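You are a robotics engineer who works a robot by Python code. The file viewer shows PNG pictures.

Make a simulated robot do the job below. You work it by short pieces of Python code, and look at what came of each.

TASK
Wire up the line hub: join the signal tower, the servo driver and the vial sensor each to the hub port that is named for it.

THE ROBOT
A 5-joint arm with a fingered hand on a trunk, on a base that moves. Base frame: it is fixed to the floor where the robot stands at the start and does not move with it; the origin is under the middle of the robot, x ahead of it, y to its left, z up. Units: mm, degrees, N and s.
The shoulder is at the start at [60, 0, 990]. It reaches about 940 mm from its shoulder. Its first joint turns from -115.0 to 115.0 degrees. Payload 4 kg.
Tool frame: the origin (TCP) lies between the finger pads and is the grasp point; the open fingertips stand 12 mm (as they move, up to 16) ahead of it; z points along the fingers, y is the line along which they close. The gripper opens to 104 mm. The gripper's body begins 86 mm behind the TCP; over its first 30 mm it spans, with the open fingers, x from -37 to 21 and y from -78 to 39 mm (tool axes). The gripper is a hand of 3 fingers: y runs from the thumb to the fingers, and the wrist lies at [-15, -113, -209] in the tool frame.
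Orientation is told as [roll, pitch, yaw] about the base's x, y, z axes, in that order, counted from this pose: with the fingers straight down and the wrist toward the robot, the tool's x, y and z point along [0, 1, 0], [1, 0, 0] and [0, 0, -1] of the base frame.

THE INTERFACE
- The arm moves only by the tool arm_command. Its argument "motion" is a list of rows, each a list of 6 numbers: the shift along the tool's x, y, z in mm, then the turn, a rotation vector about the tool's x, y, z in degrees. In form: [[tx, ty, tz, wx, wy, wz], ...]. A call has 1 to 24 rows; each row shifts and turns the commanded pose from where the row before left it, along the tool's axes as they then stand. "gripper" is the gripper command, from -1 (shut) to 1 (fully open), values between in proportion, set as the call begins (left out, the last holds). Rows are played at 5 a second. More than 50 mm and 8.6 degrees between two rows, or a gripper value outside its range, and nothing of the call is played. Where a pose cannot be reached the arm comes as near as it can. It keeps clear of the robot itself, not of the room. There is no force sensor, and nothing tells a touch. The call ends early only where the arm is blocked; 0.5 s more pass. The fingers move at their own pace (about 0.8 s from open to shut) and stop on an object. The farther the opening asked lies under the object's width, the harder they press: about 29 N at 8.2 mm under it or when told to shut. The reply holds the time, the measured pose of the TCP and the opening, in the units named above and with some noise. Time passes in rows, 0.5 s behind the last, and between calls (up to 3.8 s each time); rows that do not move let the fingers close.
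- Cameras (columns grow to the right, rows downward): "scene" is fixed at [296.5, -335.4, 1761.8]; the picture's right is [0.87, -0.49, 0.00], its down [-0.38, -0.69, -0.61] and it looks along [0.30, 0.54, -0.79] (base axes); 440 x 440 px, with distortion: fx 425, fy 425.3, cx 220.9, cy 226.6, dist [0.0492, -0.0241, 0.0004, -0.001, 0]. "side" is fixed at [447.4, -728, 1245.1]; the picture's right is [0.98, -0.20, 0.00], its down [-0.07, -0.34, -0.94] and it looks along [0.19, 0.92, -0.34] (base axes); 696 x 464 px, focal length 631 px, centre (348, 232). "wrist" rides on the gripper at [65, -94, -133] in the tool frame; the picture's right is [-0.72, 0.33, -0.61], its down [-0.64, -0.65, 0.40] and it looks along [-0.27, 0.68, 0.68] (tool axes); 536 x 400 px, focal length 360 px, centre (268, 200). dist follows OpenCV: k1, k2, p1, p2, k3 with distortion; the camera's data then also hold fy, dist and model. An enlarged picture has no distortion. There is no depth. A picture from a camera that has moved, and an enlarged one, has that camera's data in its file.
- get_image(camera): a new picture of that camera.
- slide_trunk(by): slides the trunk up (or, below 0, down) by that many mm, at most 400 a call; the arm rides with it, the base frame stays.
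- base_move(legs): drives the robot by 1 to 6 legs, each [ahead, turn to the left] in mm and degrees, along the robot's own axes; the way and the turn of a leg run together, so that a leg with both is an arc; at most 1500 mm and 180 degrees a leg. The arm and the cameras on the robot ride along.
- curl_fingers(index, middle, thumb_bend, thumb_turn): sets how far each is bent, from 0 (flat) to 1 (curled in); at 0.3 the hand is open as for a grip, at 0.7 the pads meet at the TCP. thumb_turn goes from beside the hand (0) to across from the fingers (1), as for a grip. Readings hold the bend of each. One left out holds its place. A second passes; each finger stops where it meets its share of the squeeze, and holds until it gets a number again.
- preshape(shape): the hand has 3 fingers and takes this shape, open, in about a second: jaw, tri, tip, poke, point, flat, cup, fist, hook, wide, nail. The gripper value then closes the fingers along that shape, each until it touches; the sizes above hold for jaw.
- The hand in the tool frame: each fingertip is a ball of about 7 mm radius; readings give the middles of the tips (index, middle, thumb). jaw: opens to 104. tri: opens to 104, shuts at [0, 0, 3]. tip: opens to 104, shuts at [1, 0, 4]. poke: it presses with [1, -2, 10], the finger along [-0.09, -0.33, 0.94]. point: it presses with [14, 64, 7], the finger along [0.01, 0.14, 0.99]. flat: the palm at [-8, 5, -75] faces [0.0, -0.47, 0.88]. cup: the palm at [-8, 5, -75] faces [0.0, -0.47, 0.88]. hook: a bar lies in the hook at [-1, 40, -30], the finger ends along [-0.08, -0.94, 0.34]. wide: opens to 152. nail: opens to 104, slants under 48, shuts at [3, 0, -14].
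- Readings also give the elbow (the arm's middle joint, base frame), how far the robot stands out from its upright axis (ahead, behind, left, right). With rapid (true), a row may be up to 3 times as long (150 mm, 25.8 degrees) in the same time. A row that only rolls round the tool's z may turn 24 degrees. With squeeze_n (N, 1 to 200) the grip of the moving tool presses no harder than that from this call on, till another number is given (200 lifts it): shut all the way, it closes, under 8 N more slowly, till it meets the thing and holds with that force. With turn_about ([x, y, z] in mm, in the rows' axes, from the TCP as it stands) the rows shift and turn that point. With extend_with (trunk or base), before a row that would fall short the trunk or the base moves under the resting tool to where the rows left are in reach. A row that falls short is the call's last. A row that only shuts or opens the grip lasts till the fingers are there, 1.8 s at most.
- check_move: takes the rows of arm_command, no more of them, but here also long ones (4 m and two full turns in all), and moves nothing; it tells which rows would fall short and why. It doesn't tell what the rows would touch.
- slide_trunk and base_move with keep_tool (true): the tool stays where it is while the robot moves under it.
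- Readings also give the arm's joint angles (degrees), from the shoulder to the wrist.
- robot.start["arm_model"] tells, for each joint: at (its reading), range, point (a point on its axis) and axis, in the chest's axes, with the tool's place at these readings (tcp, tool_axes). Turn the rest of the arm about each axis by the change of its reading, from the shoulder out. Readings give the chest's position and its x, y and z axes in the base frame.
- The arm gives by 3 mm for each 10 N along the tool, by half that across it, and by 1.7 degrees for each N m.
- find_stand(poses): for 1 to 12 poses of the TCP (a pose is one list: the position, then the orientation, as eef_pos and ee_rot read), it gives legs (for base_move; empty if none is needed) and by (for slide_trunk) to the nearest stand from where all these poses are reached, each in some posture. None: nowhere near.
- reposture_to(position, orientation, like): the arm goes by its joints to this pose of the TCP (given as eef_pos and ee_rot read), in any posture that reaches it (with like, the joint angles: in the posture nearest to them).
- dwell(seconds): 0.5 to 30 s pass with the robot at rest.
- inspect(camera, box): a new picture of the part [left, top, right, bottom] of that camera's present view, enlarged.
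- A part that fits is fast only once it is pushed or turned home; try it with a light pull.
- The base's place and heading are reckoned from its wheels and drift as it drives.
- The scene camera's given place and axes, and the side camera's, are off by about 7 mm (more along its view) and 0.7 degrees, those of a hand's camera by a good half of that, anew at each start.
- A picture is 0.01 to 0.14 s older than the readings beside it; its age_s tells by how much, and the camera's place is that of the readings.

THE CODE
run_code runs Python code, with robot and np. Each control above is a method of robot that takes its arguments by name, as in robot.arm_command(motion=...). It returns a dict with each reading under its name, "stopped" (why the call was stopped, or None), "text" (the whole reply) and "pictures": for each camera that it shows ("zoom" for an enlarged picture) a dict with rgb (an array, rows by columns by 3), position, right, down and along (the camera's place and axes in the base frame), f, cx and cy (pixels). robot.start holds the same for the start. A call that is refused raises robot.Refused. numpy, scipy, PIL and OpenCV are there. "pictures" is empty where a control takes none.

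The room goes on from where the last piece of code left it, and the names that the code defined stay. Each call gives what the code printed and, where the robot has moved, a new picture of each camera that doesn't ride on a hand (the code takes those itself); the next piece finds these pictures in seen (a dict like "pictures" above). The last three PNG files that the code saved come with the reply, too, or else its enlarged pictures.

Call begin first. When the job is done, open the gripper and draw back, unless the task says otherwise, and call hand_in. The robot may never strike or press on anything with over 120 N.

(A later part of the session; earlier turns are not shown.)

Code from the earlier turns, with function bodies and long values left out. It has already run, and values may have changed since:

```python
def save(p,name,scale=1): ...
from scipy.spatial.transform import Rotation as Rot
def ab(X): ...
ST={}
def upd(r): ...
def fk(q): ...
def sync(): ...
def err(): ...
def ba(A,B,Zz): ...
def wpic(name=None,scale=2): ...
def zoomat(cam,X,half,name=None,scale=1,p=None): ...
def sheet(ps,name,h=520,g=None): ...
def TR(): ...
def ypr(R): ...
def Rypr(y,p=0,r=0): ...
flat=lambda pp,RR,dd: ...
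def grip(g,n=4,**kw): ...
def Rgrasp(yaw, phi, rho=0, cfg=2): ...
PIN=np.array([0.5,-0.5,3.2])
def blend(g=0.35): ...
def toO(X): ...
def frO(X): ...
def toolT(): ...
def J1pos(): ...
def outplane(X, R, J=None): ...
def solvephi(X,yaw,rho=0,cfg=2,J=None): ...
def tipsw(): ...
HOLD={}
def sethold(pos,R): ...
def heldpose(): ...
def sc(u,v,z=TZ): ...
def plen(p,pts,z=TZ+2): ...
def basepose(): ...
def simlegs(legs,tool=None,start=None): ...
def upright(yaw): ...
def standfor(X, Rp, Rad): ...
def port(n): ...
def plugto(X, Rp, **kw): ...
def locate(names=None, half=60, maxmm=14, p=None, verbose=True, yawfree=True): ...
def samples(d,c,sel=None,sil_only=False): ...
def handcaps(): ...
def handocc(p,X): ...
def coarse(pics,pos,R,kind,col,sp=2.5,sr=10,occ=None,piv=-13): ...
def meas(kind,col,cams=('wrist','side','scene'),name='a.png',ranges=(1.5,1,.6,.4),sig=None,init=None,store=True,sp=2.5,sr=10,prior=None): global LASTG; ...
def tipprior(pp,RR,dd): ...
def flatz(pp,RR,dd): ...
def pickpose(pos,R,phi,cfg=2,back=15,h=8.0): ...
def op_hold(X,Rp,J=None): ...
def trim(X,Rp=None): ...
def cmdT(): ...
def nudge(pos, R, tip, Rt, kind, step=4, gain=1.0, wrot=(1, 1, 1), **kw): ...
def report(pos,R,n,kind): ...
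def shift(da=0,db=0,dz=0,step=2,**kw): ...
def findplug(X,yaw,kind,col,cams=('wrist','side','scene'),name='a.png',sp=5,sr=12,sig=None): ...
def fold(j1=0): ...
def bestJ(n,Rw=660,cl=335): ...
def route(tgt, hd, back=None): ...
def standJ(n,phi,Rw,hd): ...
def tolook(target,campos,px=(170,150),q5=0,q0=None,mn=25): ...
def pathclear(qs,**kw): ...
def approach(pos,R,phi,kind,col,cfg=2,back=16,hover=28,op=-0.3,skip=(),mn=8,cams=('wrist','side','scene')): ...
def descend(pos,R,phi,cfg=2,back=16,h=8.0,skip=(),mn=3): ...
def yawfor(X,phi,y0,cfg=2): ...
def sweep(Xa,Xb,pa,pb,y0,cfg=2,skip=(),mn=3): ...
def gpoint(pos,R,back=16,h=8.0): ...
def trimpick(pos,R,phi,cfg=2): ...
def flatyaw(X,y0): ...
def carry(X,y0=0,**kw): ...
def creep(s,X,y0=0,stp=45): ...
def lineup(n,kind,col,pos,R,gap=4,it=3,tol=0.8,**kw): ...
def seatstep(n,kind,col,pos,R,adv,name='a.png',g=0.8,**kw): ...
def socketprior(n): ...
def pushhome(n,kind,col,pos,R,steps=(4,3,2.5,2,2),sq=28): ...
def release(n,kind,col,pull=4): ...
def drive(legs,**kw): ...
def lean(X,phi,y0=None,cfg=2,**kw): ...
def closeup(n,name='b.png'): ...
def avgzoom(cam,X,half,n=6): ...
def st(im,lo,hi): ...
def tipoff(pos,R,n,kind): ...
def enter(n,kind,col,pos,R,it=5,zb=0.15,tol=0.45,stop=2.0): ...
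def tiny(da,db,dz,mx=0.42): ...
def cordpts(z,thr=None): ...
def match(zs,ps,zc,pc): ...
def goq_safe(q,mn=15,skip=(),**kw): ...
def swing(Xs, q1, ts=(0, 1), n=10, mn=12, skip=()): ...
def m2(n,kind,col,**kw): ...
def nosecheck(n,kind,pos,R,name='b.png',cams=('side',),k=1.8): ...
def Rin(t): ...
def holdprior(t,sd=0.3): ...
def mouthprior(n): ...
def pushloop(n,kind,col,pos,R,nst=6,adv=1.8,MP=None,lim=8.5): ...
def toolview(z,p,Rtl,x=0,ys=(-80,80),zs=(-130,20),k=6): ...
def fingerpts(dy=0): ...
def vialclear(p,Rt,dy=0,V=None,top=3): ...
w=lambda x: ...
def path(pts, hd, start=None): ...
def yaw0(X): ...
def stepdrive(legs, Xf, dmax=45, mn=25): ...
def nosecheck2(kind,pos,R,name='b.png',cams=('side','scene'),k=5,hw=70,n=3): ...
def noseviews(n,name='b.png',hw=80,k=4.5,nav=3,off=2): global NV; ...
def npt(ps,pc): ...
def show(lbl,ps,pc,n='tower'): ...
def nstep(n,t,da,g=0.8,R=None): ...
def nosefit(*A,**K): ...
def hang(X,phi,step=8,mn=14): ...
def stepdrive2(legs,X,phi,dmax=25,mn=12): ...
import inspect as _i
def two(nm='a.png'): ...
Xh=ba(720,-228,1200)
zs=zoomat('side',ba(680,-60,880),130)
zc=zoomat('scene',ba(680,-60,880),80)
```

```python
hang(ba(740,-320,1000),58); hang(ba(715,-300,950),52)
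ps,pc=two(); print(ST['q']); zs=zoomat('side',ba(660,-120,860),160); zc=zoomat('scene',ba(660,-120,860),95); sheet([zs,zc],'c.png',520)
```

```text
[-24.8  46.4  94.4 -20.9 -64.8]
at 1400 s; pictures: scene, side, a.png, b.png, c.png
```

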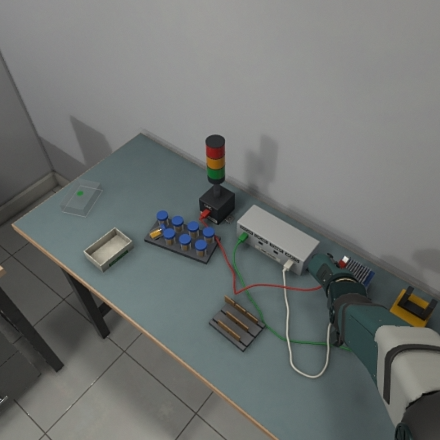

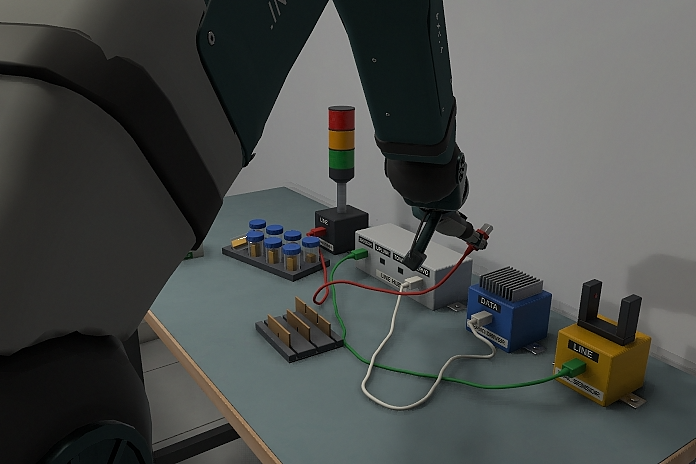

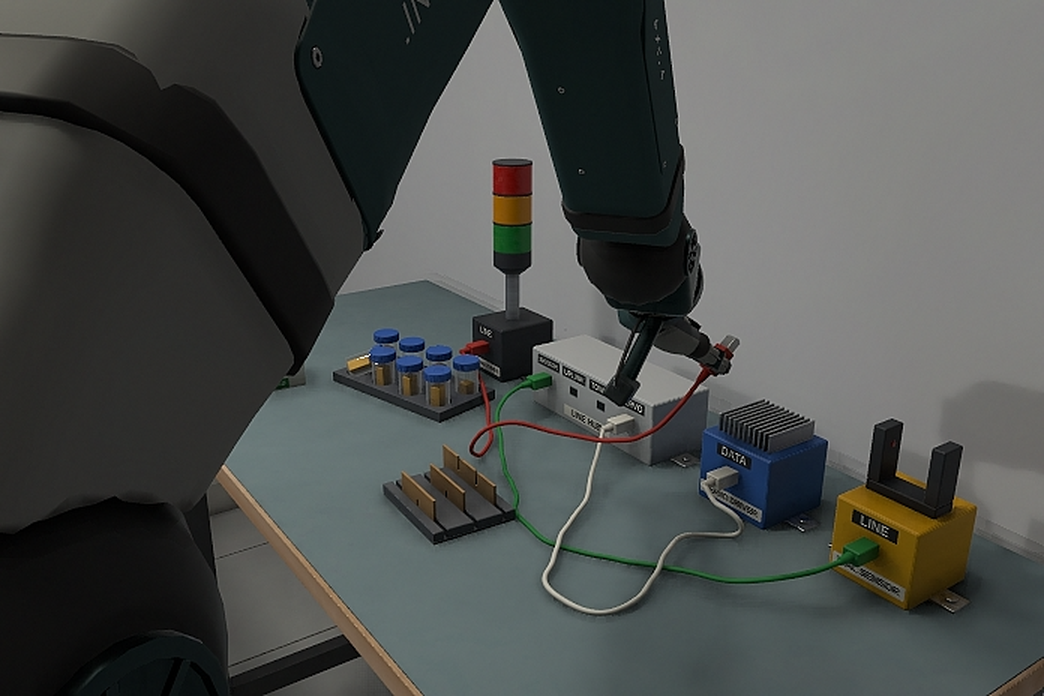

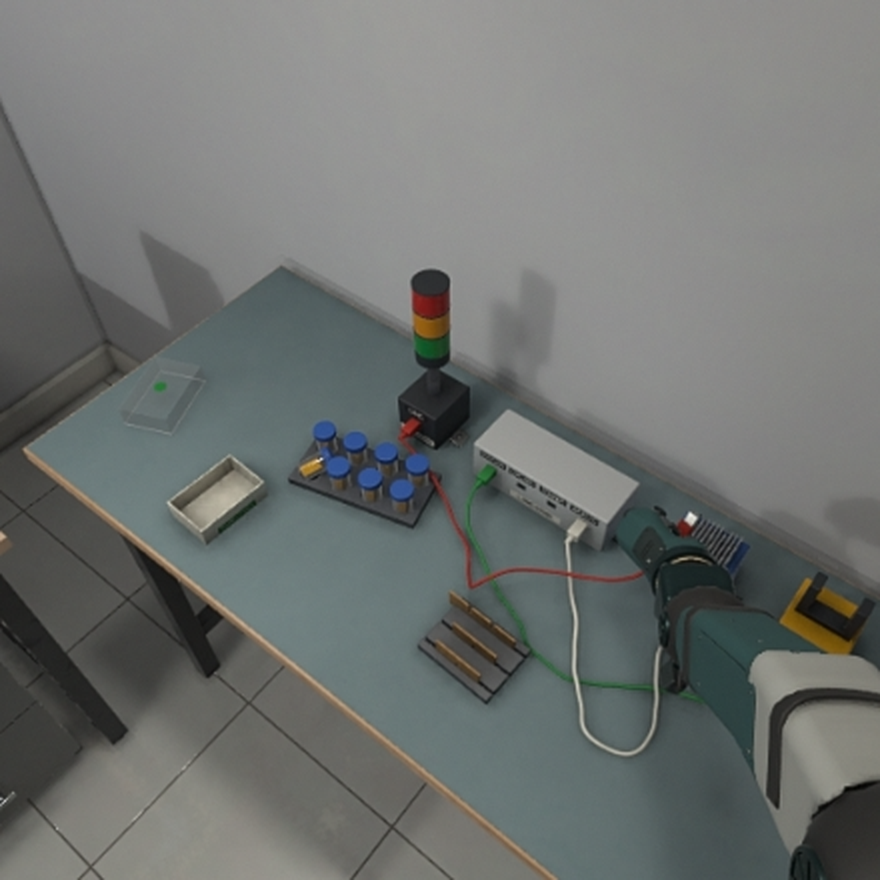

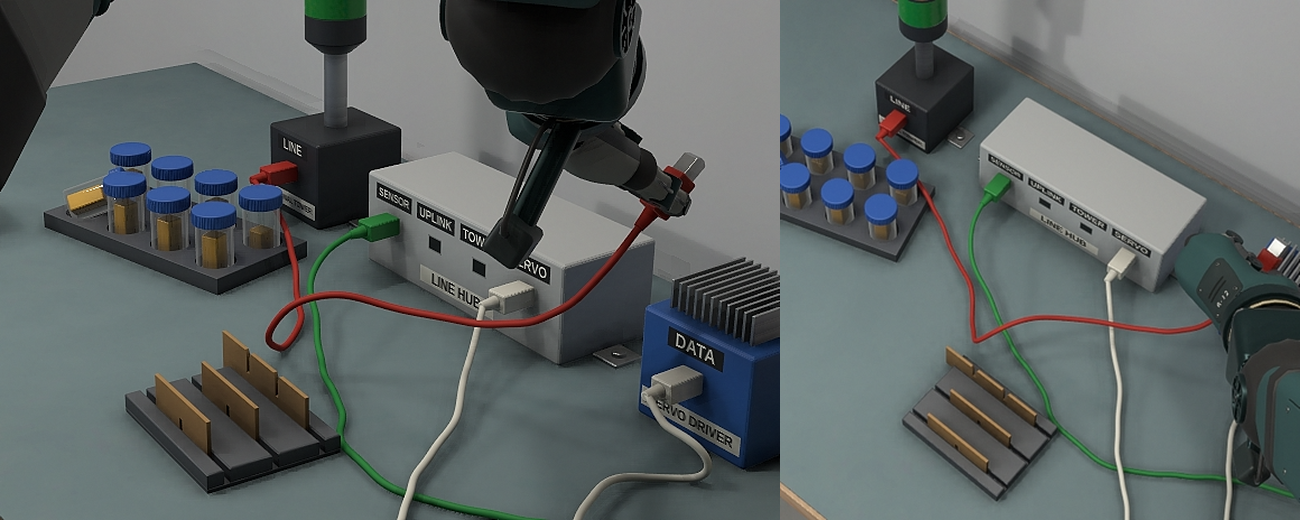

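```python
V7=ba(666.6,47.8,835)
zs=zoomat('side',V7,42); zc=zoomat('scene',V7,36); sheet([zs,zc],'a.png',600,g=.7); wpic('b.png')
print(locate())
```

```text
locate ['pUPLINK', 'pTOWER', 'lSENSOR', 'lUPLINK', 'lTOWER', 'lSERVO'] shift [ 4.18 -3.99  0.35] yaw -0.36 res [0.19 0.53 0.15 0.17 0.22 0.18]
[ 5.4  -2.06  0.35 -0.36 -0.04  0.08 -0.  ]
at 1400 s; pictures: a.png, b.png
```

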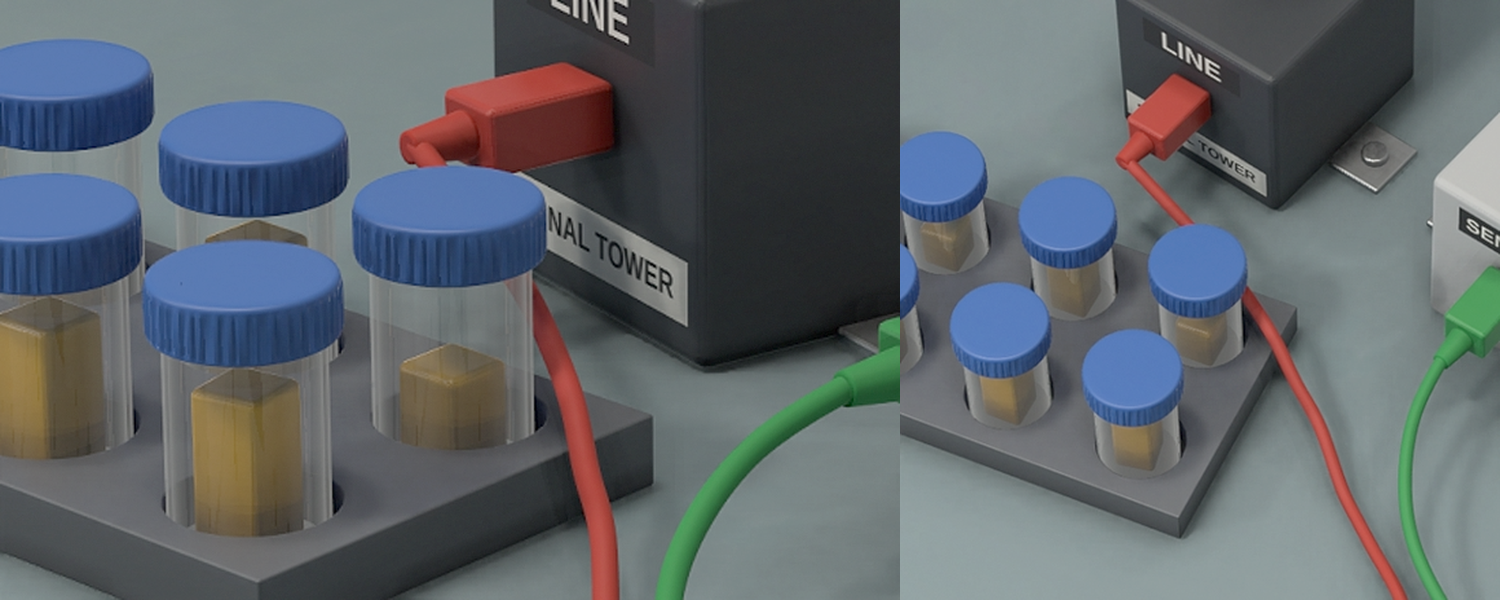

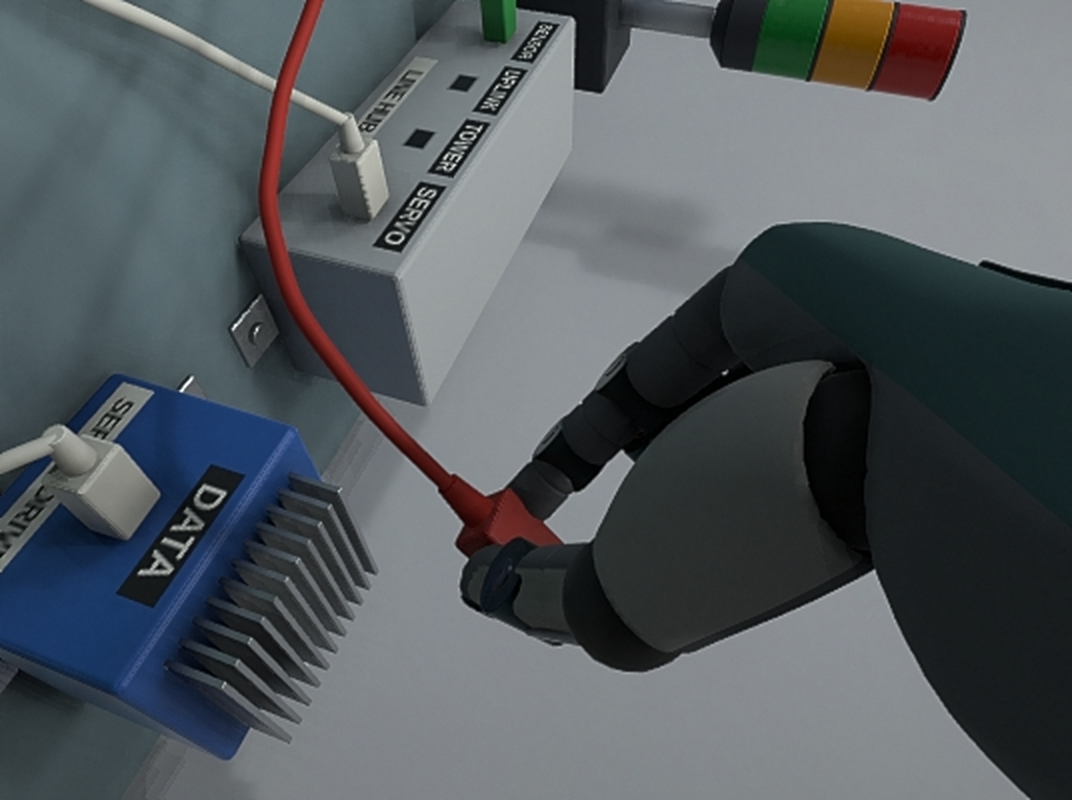

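```python
HOLD['R']=Rgrasp(0,10).T@Rypr(0); HOLD['p']=PIN+HOLD['R']@np.array([16,0,-1.])
pos,R=meas('L','red',ranges=(4,3,2,1.5,1,.6,.4),sr=12,sp=4)
def inhand():
    t=Rot.from_matrix(np.diag([-1,1,-1])@HOLD['R'].T).as_euler('ZYX',degrees=True); return t, HOLD['R'].T@(PIN-HOLD['p'])
print(inhand(),ab(pos),ypr(R))
```

```text
fit [ 726.52 -296.47  955.13] ypr [ -9.55 -34.79  12.84] n [17, 16, 38] inl 0.87 sd [0.5  0.63 0.58 3.4  1.27 0.82] sh [-0.45  0.52  0.07 -0.1  -0.15  0.05] {}
 in hand [-15.12   1.81  10.2 ] tilt [ -4.32 -16.37  13.44] tips in plug [-17.03  11.08  -1.17 -17.   -12.97   4.92]
(array([ -4.32, -16.37,  13.44]), array([-16.96,  -1.9 ,   2.65])) [ 726.52 -296.47  955.13] [ -9.55 -34.79  12.84]
at 1400 s; pictures: a.png
```

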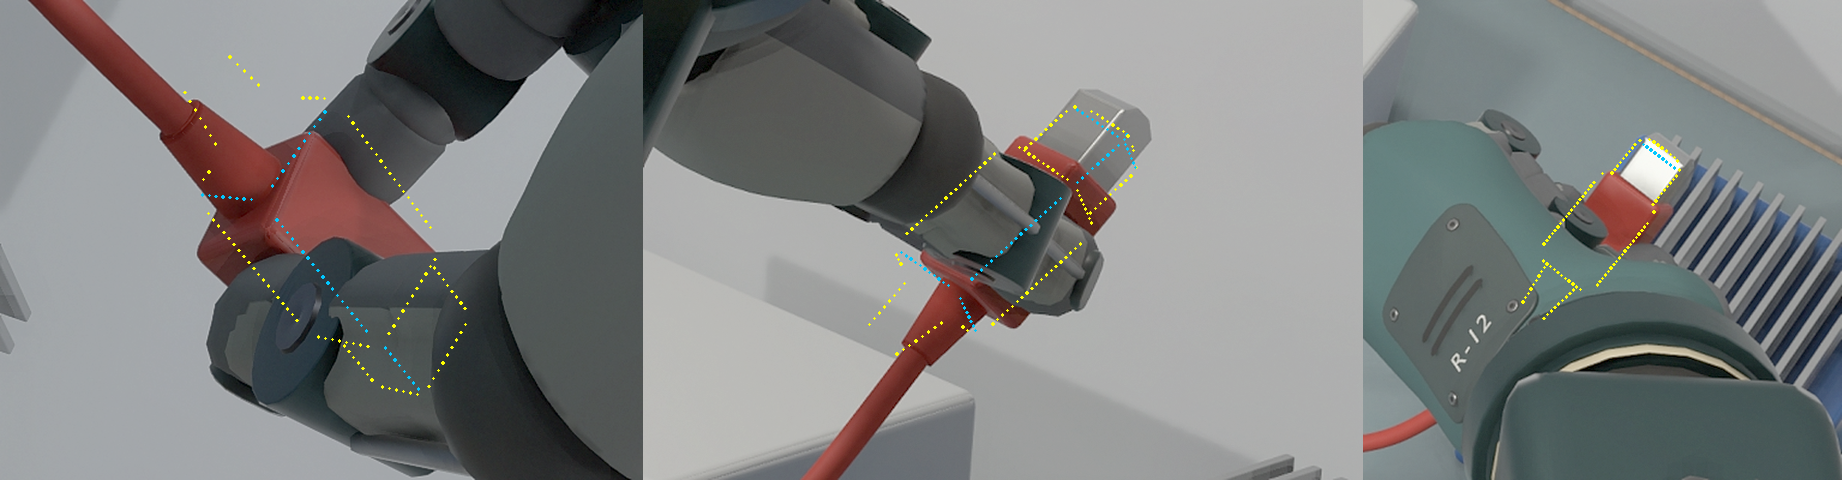

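```python
HOLD['R']=Rgrasp(0,3).T@Rypr(0); HOLD['p']=PIN+HOLD['R']@np.array([16,0,1.])
pos,R=meas('L','red',ranges=(2,1.5,1,.6,.4),sr=5,sp=3)
print(inhand(),ab(pos),ypr(R))
```

```text
fit [ 714.92 -296.92  957.61] ypr [-13.67 -49.65  -3.4 ] n [14, 24, 65] inl 0.93 sd [0.49 0.59 0.64 2.07 1.16 1.45] sh [-0.44  0.43  0.03 -0.08 -0.11  0.01] {}
 in hand [-10.    -0.51  -0.26] tilt [-2.86 -2.32 -6.6 ] tips in plug [-11.27  13.37  -3.11  -9.94 -11.3   -5.36]
(array([-2.86, -2.32, -6.6 ]), array([-10.36,  -0.11,  -3.86])) [ 714.92 -296.92  957.61] [-13.67 -49.65  -3.4 ]
at 1400 s; pictures: a.png
```

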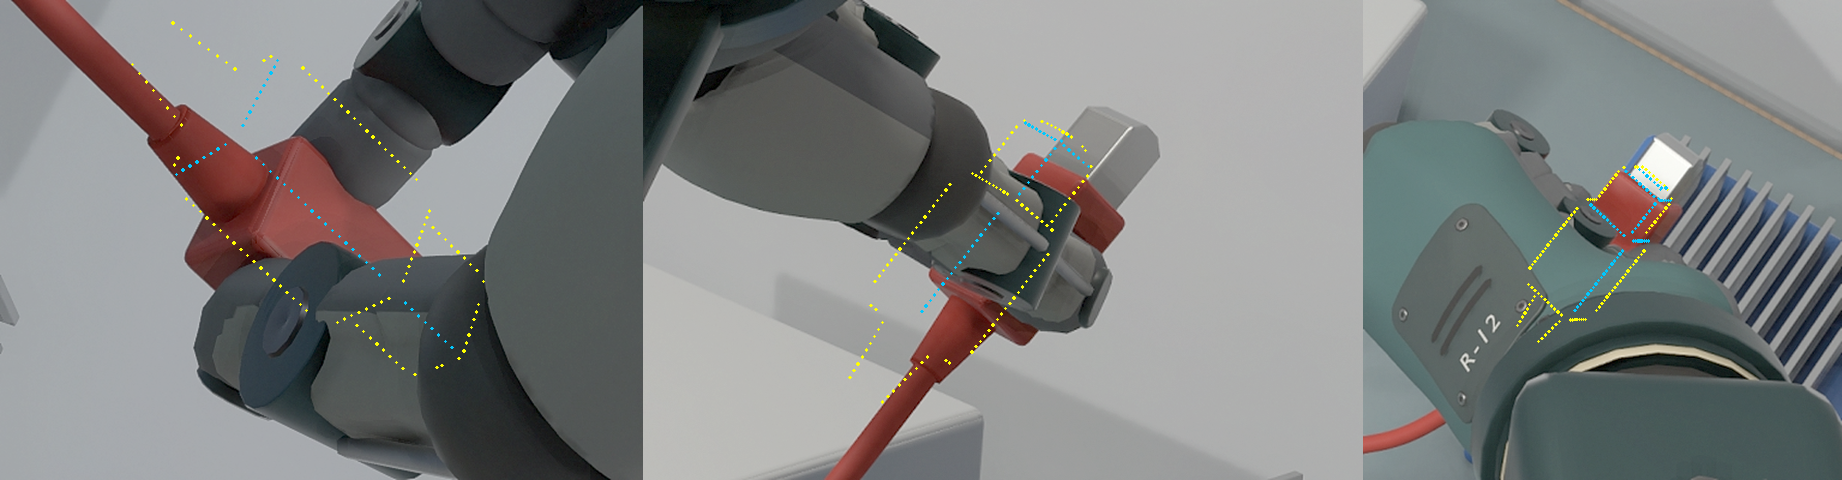

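```python
HOLD['R']=Rgrasp(0,4).T@Rypr(0); HOLD['p']=PIN+HOLD['R']@np.array([20,0,-2.5])
pos,R=meas('L','red',ranges=(1.5,1.2,1,.6,.4),sr=3,sp=2)
print(inhand(),ab(pos),ypr(R))
```

```text
fit [ 726.58 -298.43  958.69] ypr [ -3.97 -42.15  -1.73] n [25, 41, 50] inl 0.89 sd [0.52 0.56 0.54 2.08 1.19 0.72] sh [ 0.2   0.17  0.14 -0.03 -0.15  0.07] {}
 in hand [-18.13  -0.14   8.3 ] tilt [ 3.35 -9.54  2.04] tips in plug [-18.39  14.39   0.65 -20.09 -10.32   2.11]
(array([ 3.35, -9.54,  2.04]), array([-19.2 ,   0.95,   1.95])) [ 726.58 -298.43  958.69] [ -3.97 -42.15  -1.73]
at 1400 s; pictures: a.png
```

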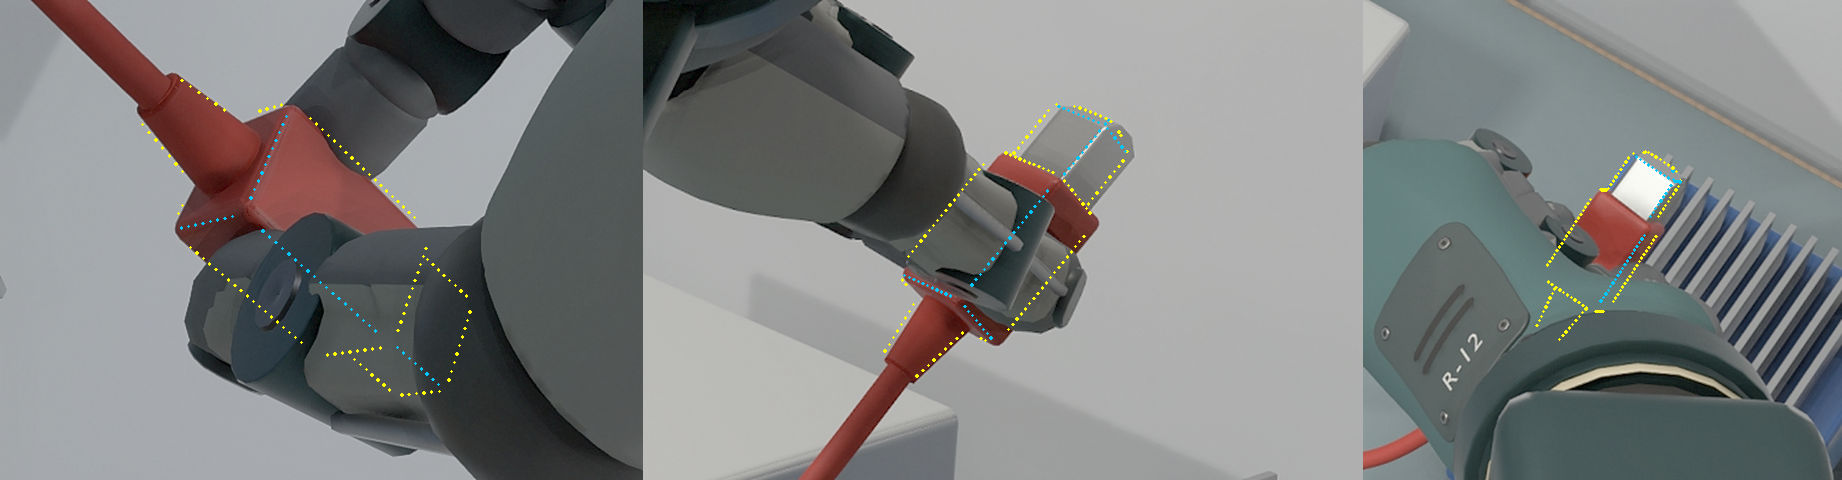

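```python
print(basepose(),ab(frO(J1pos())))
hang(ba(735,-240,950),52); 
r=upd(robot.base_move(legs=[[22,0]])); sync(); print(r['stopped'],basepose(),ab(frO(J1pos())))
hang(ba(752,-185,950),52)
def look2(X=ba(640,-80,850),h=160):
    zs=zoomat('side',X,h); zc=zoomat('scene',X,h*0.62); sheet([zs,zc],'c.png',600,g=.8); return zs,zc
look2(); print(ST['q'])
```

```text
[  48.3  -690.29    9.68] [ 105.54 -679.09 1037.39]
None [  69.86 -686.82    9.78] [ 129.33 -676.18 1036.55]
[-30.5  56.7  72.9 -10.1 -64.7]
at 1405 s; pictures: scene, side, c.png
```

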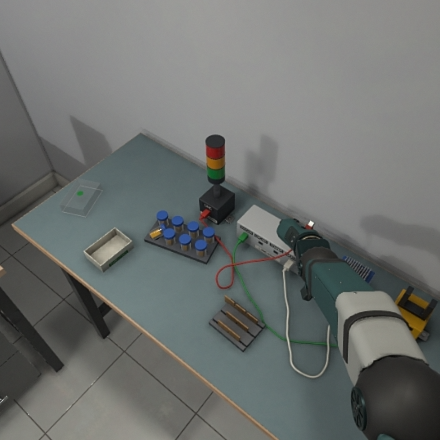

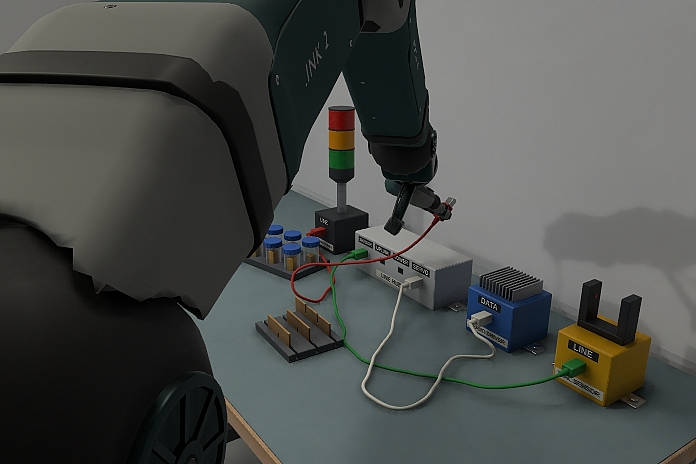

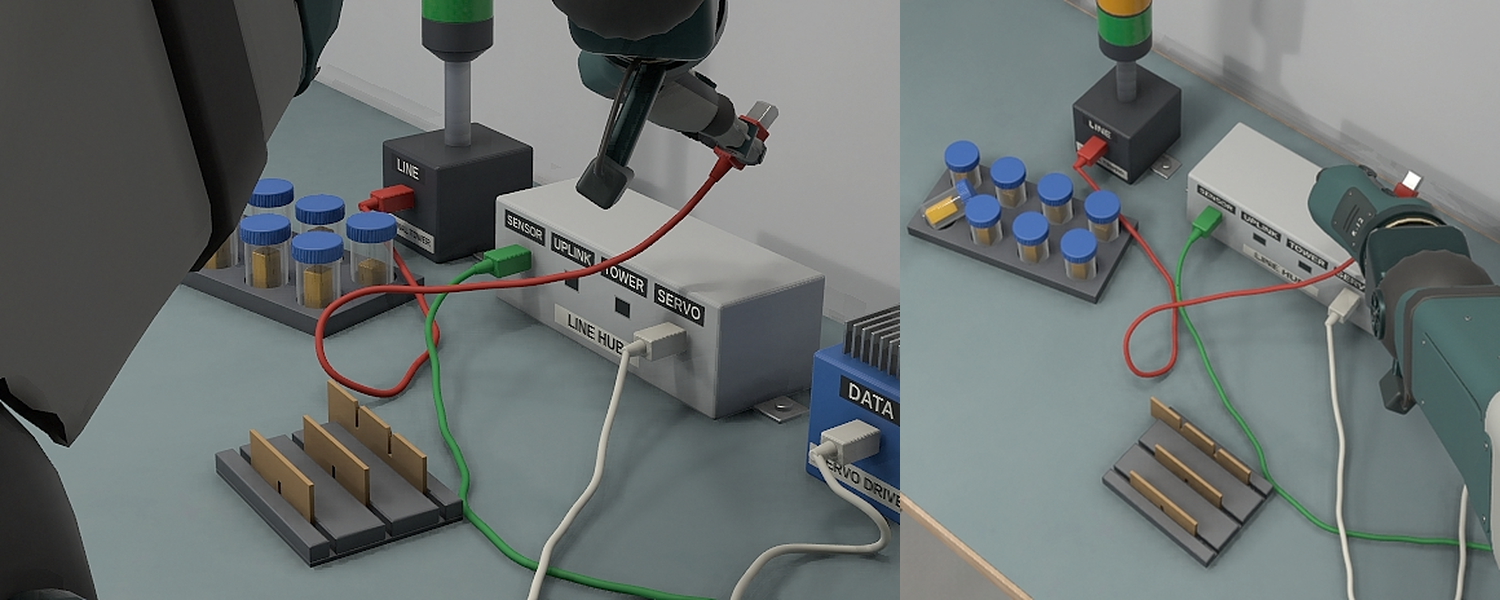

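```python
hang(ba(778,-168,925),52); locate()
r=grip(-1,n=4,squeeze_n=9); print(r['finger_gap'])
lean(ba(778,-168,900),52,step=4,check=(5,()))
zs=zoomat('side',ba(775,-168,890),40); zw=zoomat('wrist',ba(775,-168,900),110); sheet([zs,zw],'a.png',500,g=.7); print(ST['q'],TR().T@err()[0])
```

```text
locate ['pUPLINK', 'pTOWER', 'lSENSOR', 'lUPLINK', 'lSERVO'] shift [-1.13  0.19  0.39] yaw -0.15 res [0.17 0.65 0.22 0.34 0.25]
12.0
[-30.3  67.8  59.6  -7.9 -64.7] [0.22 0.78 1.  ]
at 1410 s; pictures: scene, side, a.png
```

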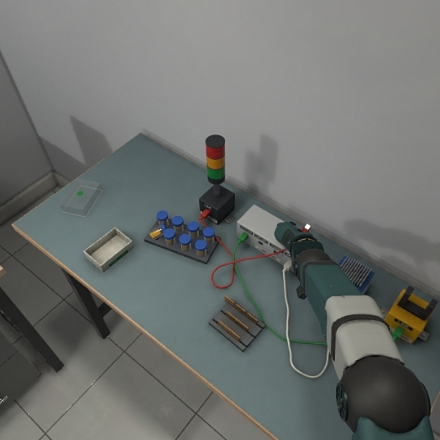

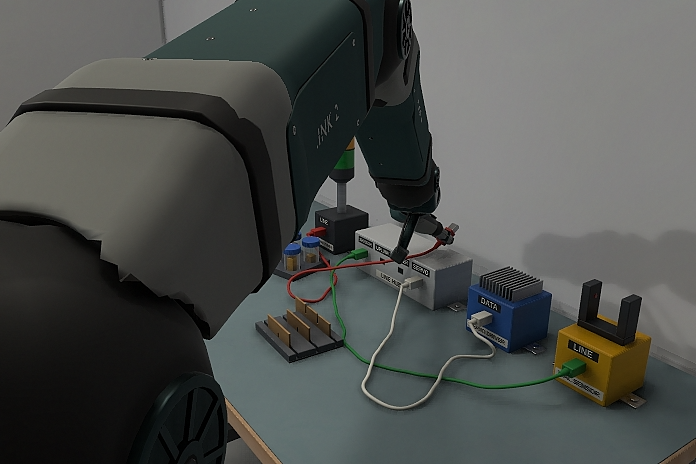

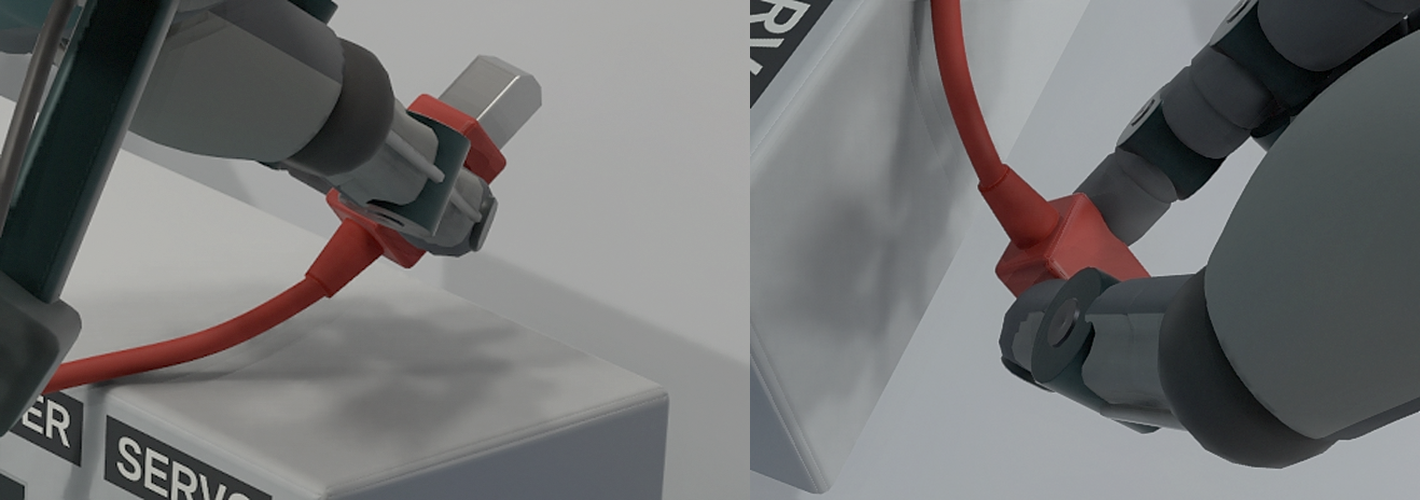

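```python
lean(ba(764,-168,892),52,step=4,check=(3,()))
lean(ba(774,-168,885),52,step=2,check=(1,()))
def lk(X,nm='a.png'):
    zs=zoomat('side',X,34); zw=zoomat('wrist',X,100); sheet([zs,zw],nm,500,g=.7); print(ST['q'],'err',TR().T@err()[0])
lk(ba(775,-168,885))
```

```text
[-30.5  69.   60.2  -9.9 -65. ] err [ 0.55  0.53 -0.2 ]
at 1414 s; pictures: scene, side, a.png
```

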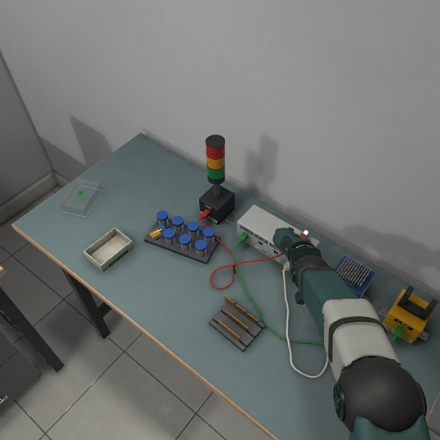

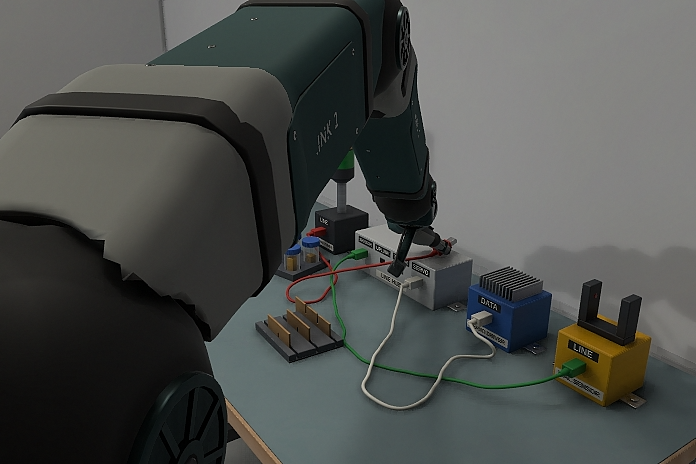

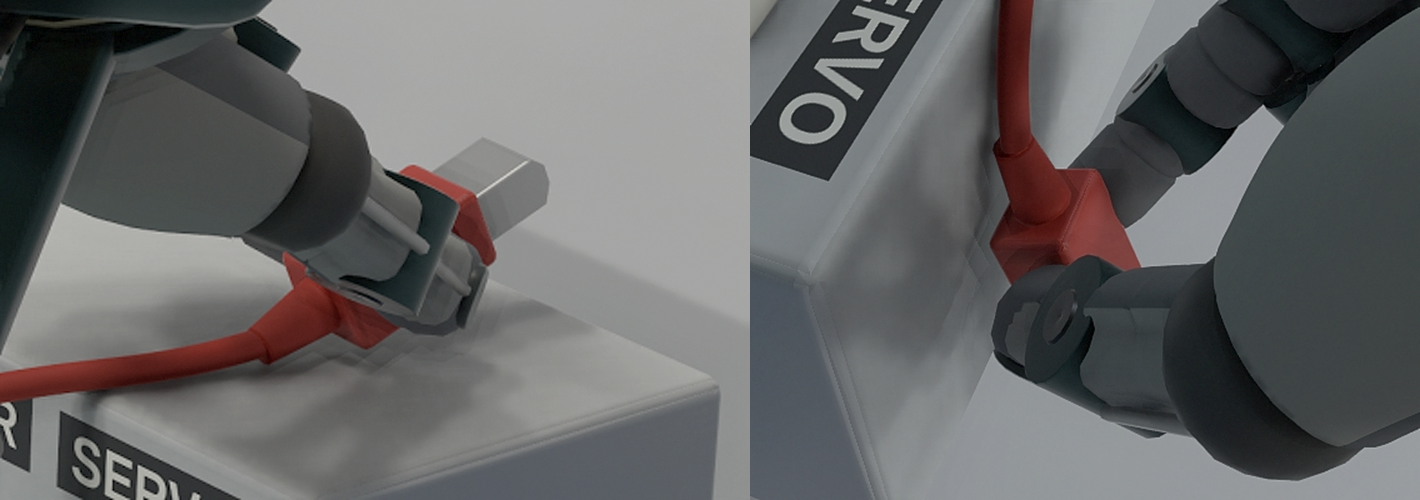

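```python
lean(ba(783,-168,881.3),52,step=1.5,check=(0,()))
lk(ba(783,-168,883),'b.png')
HOLD['R']=Rgrasp(0,42).T@Rypr(0); HOLD['p']=PIN+HOLD['R']@np.array([19,0,-2.])
pos,R=meas('L','red',ranges=(2,1.5,1,.6,.4),sr=8,sp=2)
print(inhand(),ab(pos),ypr(R))
```

```text
[-30.1  70.6  57.5  -8.7 -65.1] err [-0.41  0.06  0.2 ]
fit [ 796.6  -171.13  884.2 ] ypr [-4.81 -7.22 -9.28] n [16, 28, 64] inl 0.87 sd [0.53 0.66 0.58 2.11 1.24 1.06] sh [ 0.6   0.15  0.01  0.12 -0.02 -0.03] {}
 in hand [-10.42  -2.81  13.02] tilt [  7.91 -44.55 -12.85] tips in plug [-15.19  15.04   0.96 -13.47 -10.47  -1.49]
(array([  7.91, -44.55, -12.85]), array([-14.71,   2.11,  -0.47])) [ 796.6  -171.13  884.2 ] [-4.81 -7.22 -9.28]
at 1416 s; pictures: scene, side, b.png, a.png
```

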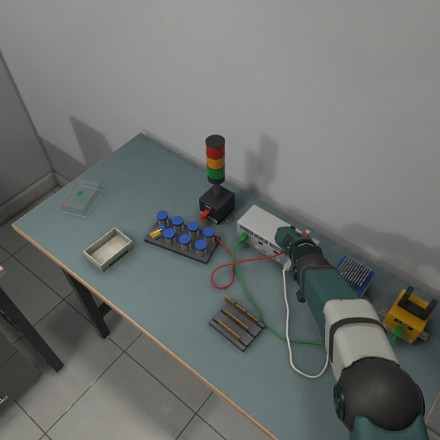

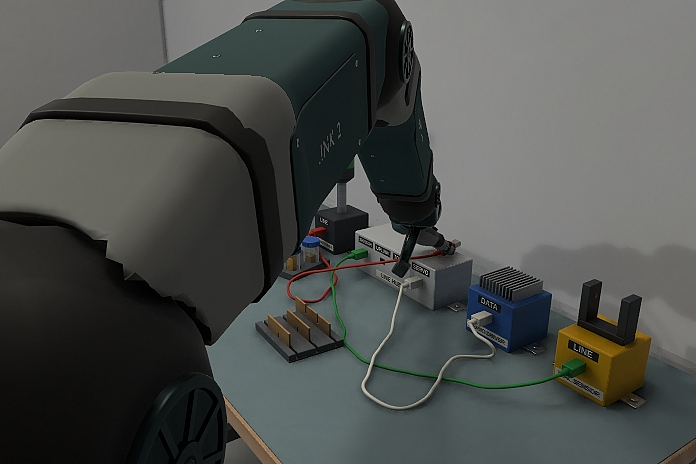

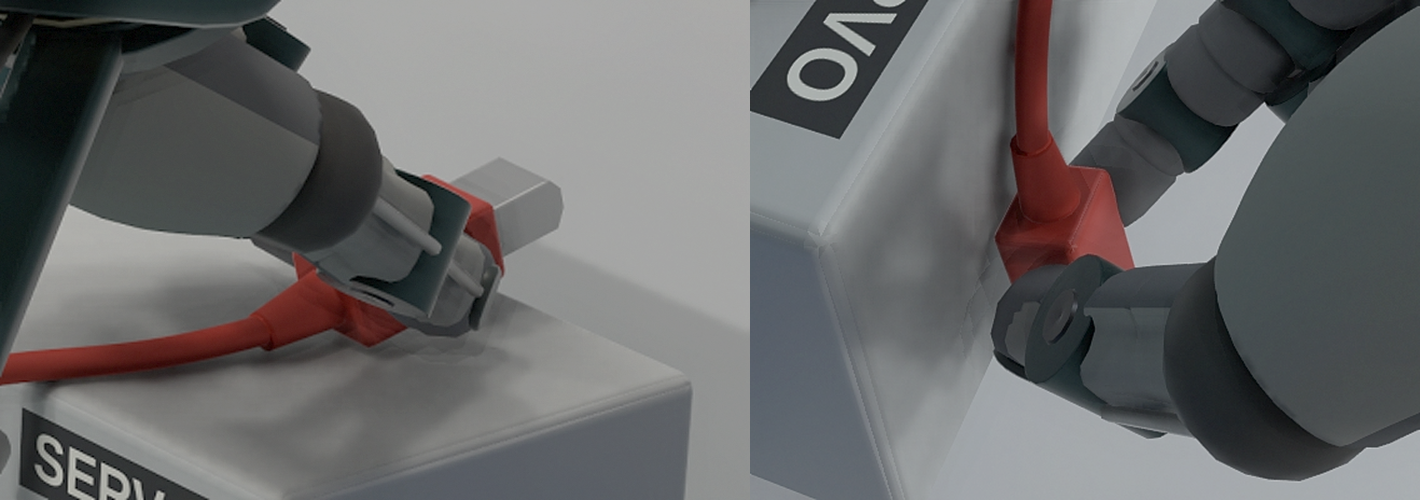

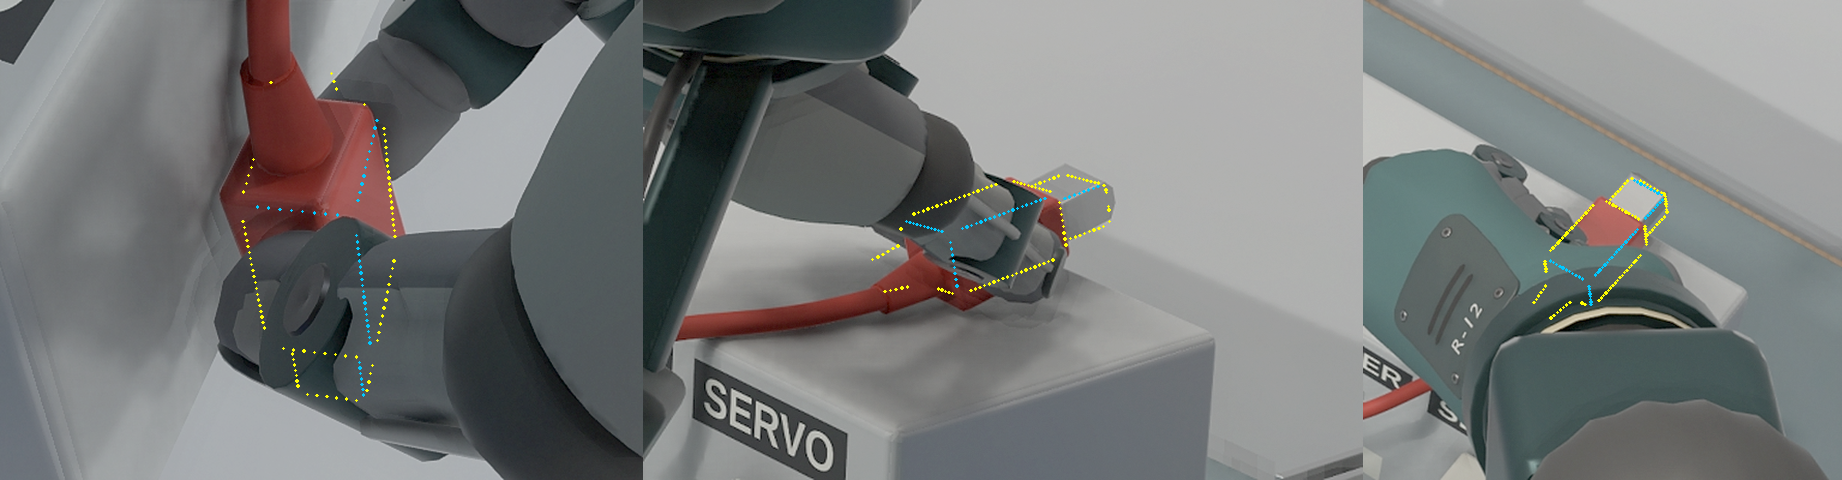

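```python
r=grip(-1,n=5,squeeze_n=1.5); print(r['finger_gap'])
lean(ba(785,-168,880.3),52,step=1.5,check=(-2,()))
lk(ba(783,-168,883),'b.png')
```

```text
13.8
[-30.   71.3  56.5  -8.3 -64.8] err [ 0.18 -0.62 -0.3 ]
at 1418 s; pictures: scene, side, b.png
```

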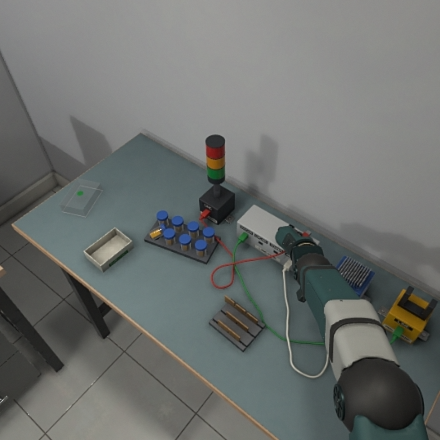

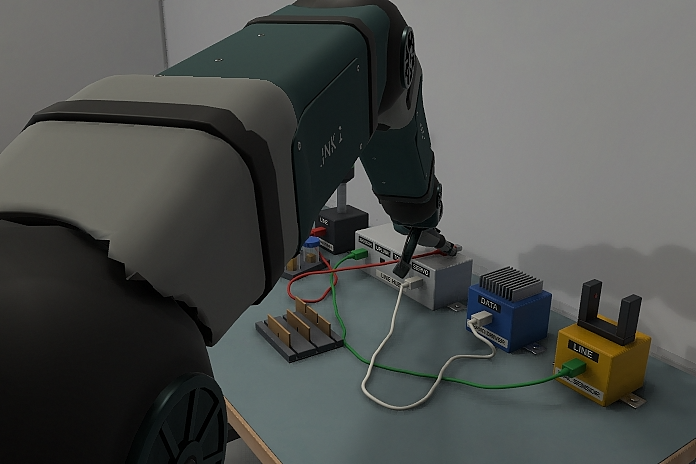

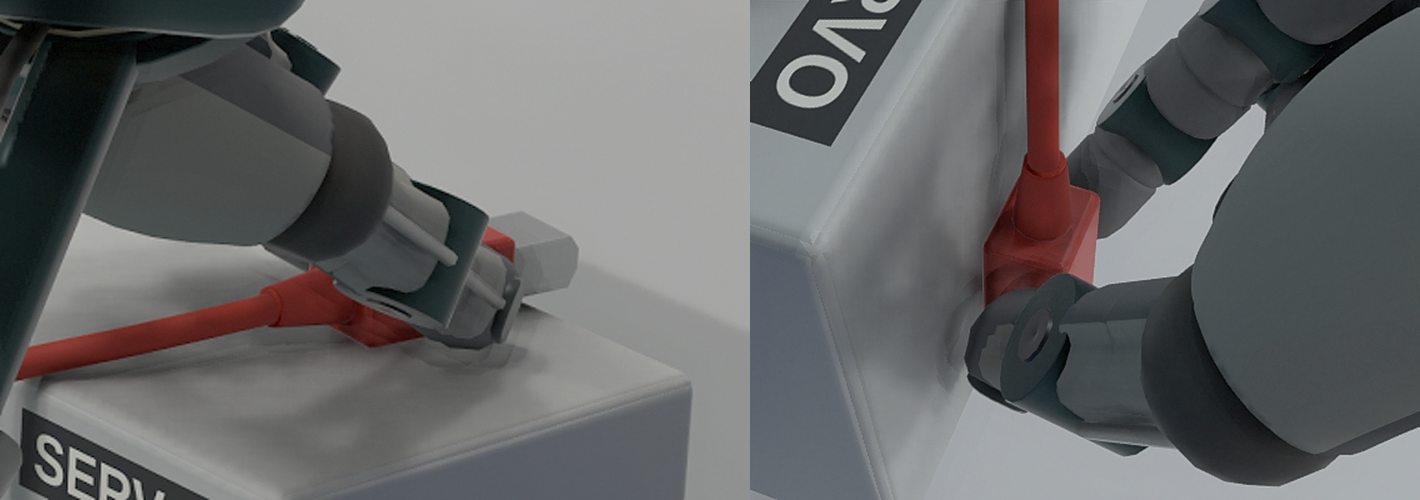

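```python
HOLD['R']=Rgrasp(0,52).T@Rypr(0); HOLD['p']=PIN+HOLD['R']@np.array([17.5,0,-2.])
pos,R=meas('L','red',ranges=(2,1.5,1,.6,.4),sr=3,sp=2,name='b.png')
print(inhand(),ab(pos),ypr(R))
r=grip(-1,n=5,squeeze_n=15); print(r['finger_gap'])
pos,R=meas('L','red',ranges=(2,1.5,1,.6,.4),sr=3,sp=2)
print(inhand(),ab(pos),ypr(R))
```

```text
fit [ 800.85 -171.12  877.65] ypr [-5.49  0.45 -0.73] n [32, 43, 52] inl 0.98 sd [0.48 0.65 0.55 1.   0.92 1.04] sh [ 0.6  -0.69  0.07  0.09  0.05 -0.02] {}
 in hand [-7.47 -1.68 16.9 ] tilt [ -0.59 -52.36  -1.18] tips in plug [-14.54  15.68   2.03 -15.81 -12.87   2.48]
(array([ -0.59, -52.36,  -1.18]), array([-15.74,   0.74,   2.07])) [ 800.85 -171.12  877.65] [-5.49  0.45 -0.73]
10.8
fit [ 800.56 -171.48  877.81] ypr [-6.29 -0.15 -1.97] n [28, 47, 53] inl 0.96 sd [0.47 0.65 0.54 0.92 0.58 0.86] sh [ 0.39 -1.23  0.07  0.02  0.13  0.01] {}
 in hand [-7.37 -1.97 16.68] tilt [  0.18 -51.79  -3.18] tips in plug [-15.09  13.47   3.17 -14.95 -10.43   2.1 ]
(array([  0.18, -51.79,  -3.18]), array([-15.51,   0.76,   2.19])) [ 800.56 -171.48  877.81] [-6.29 -0.15 -1.97]
at 1420 s; pictures: scene, side, b.png, a.png
```

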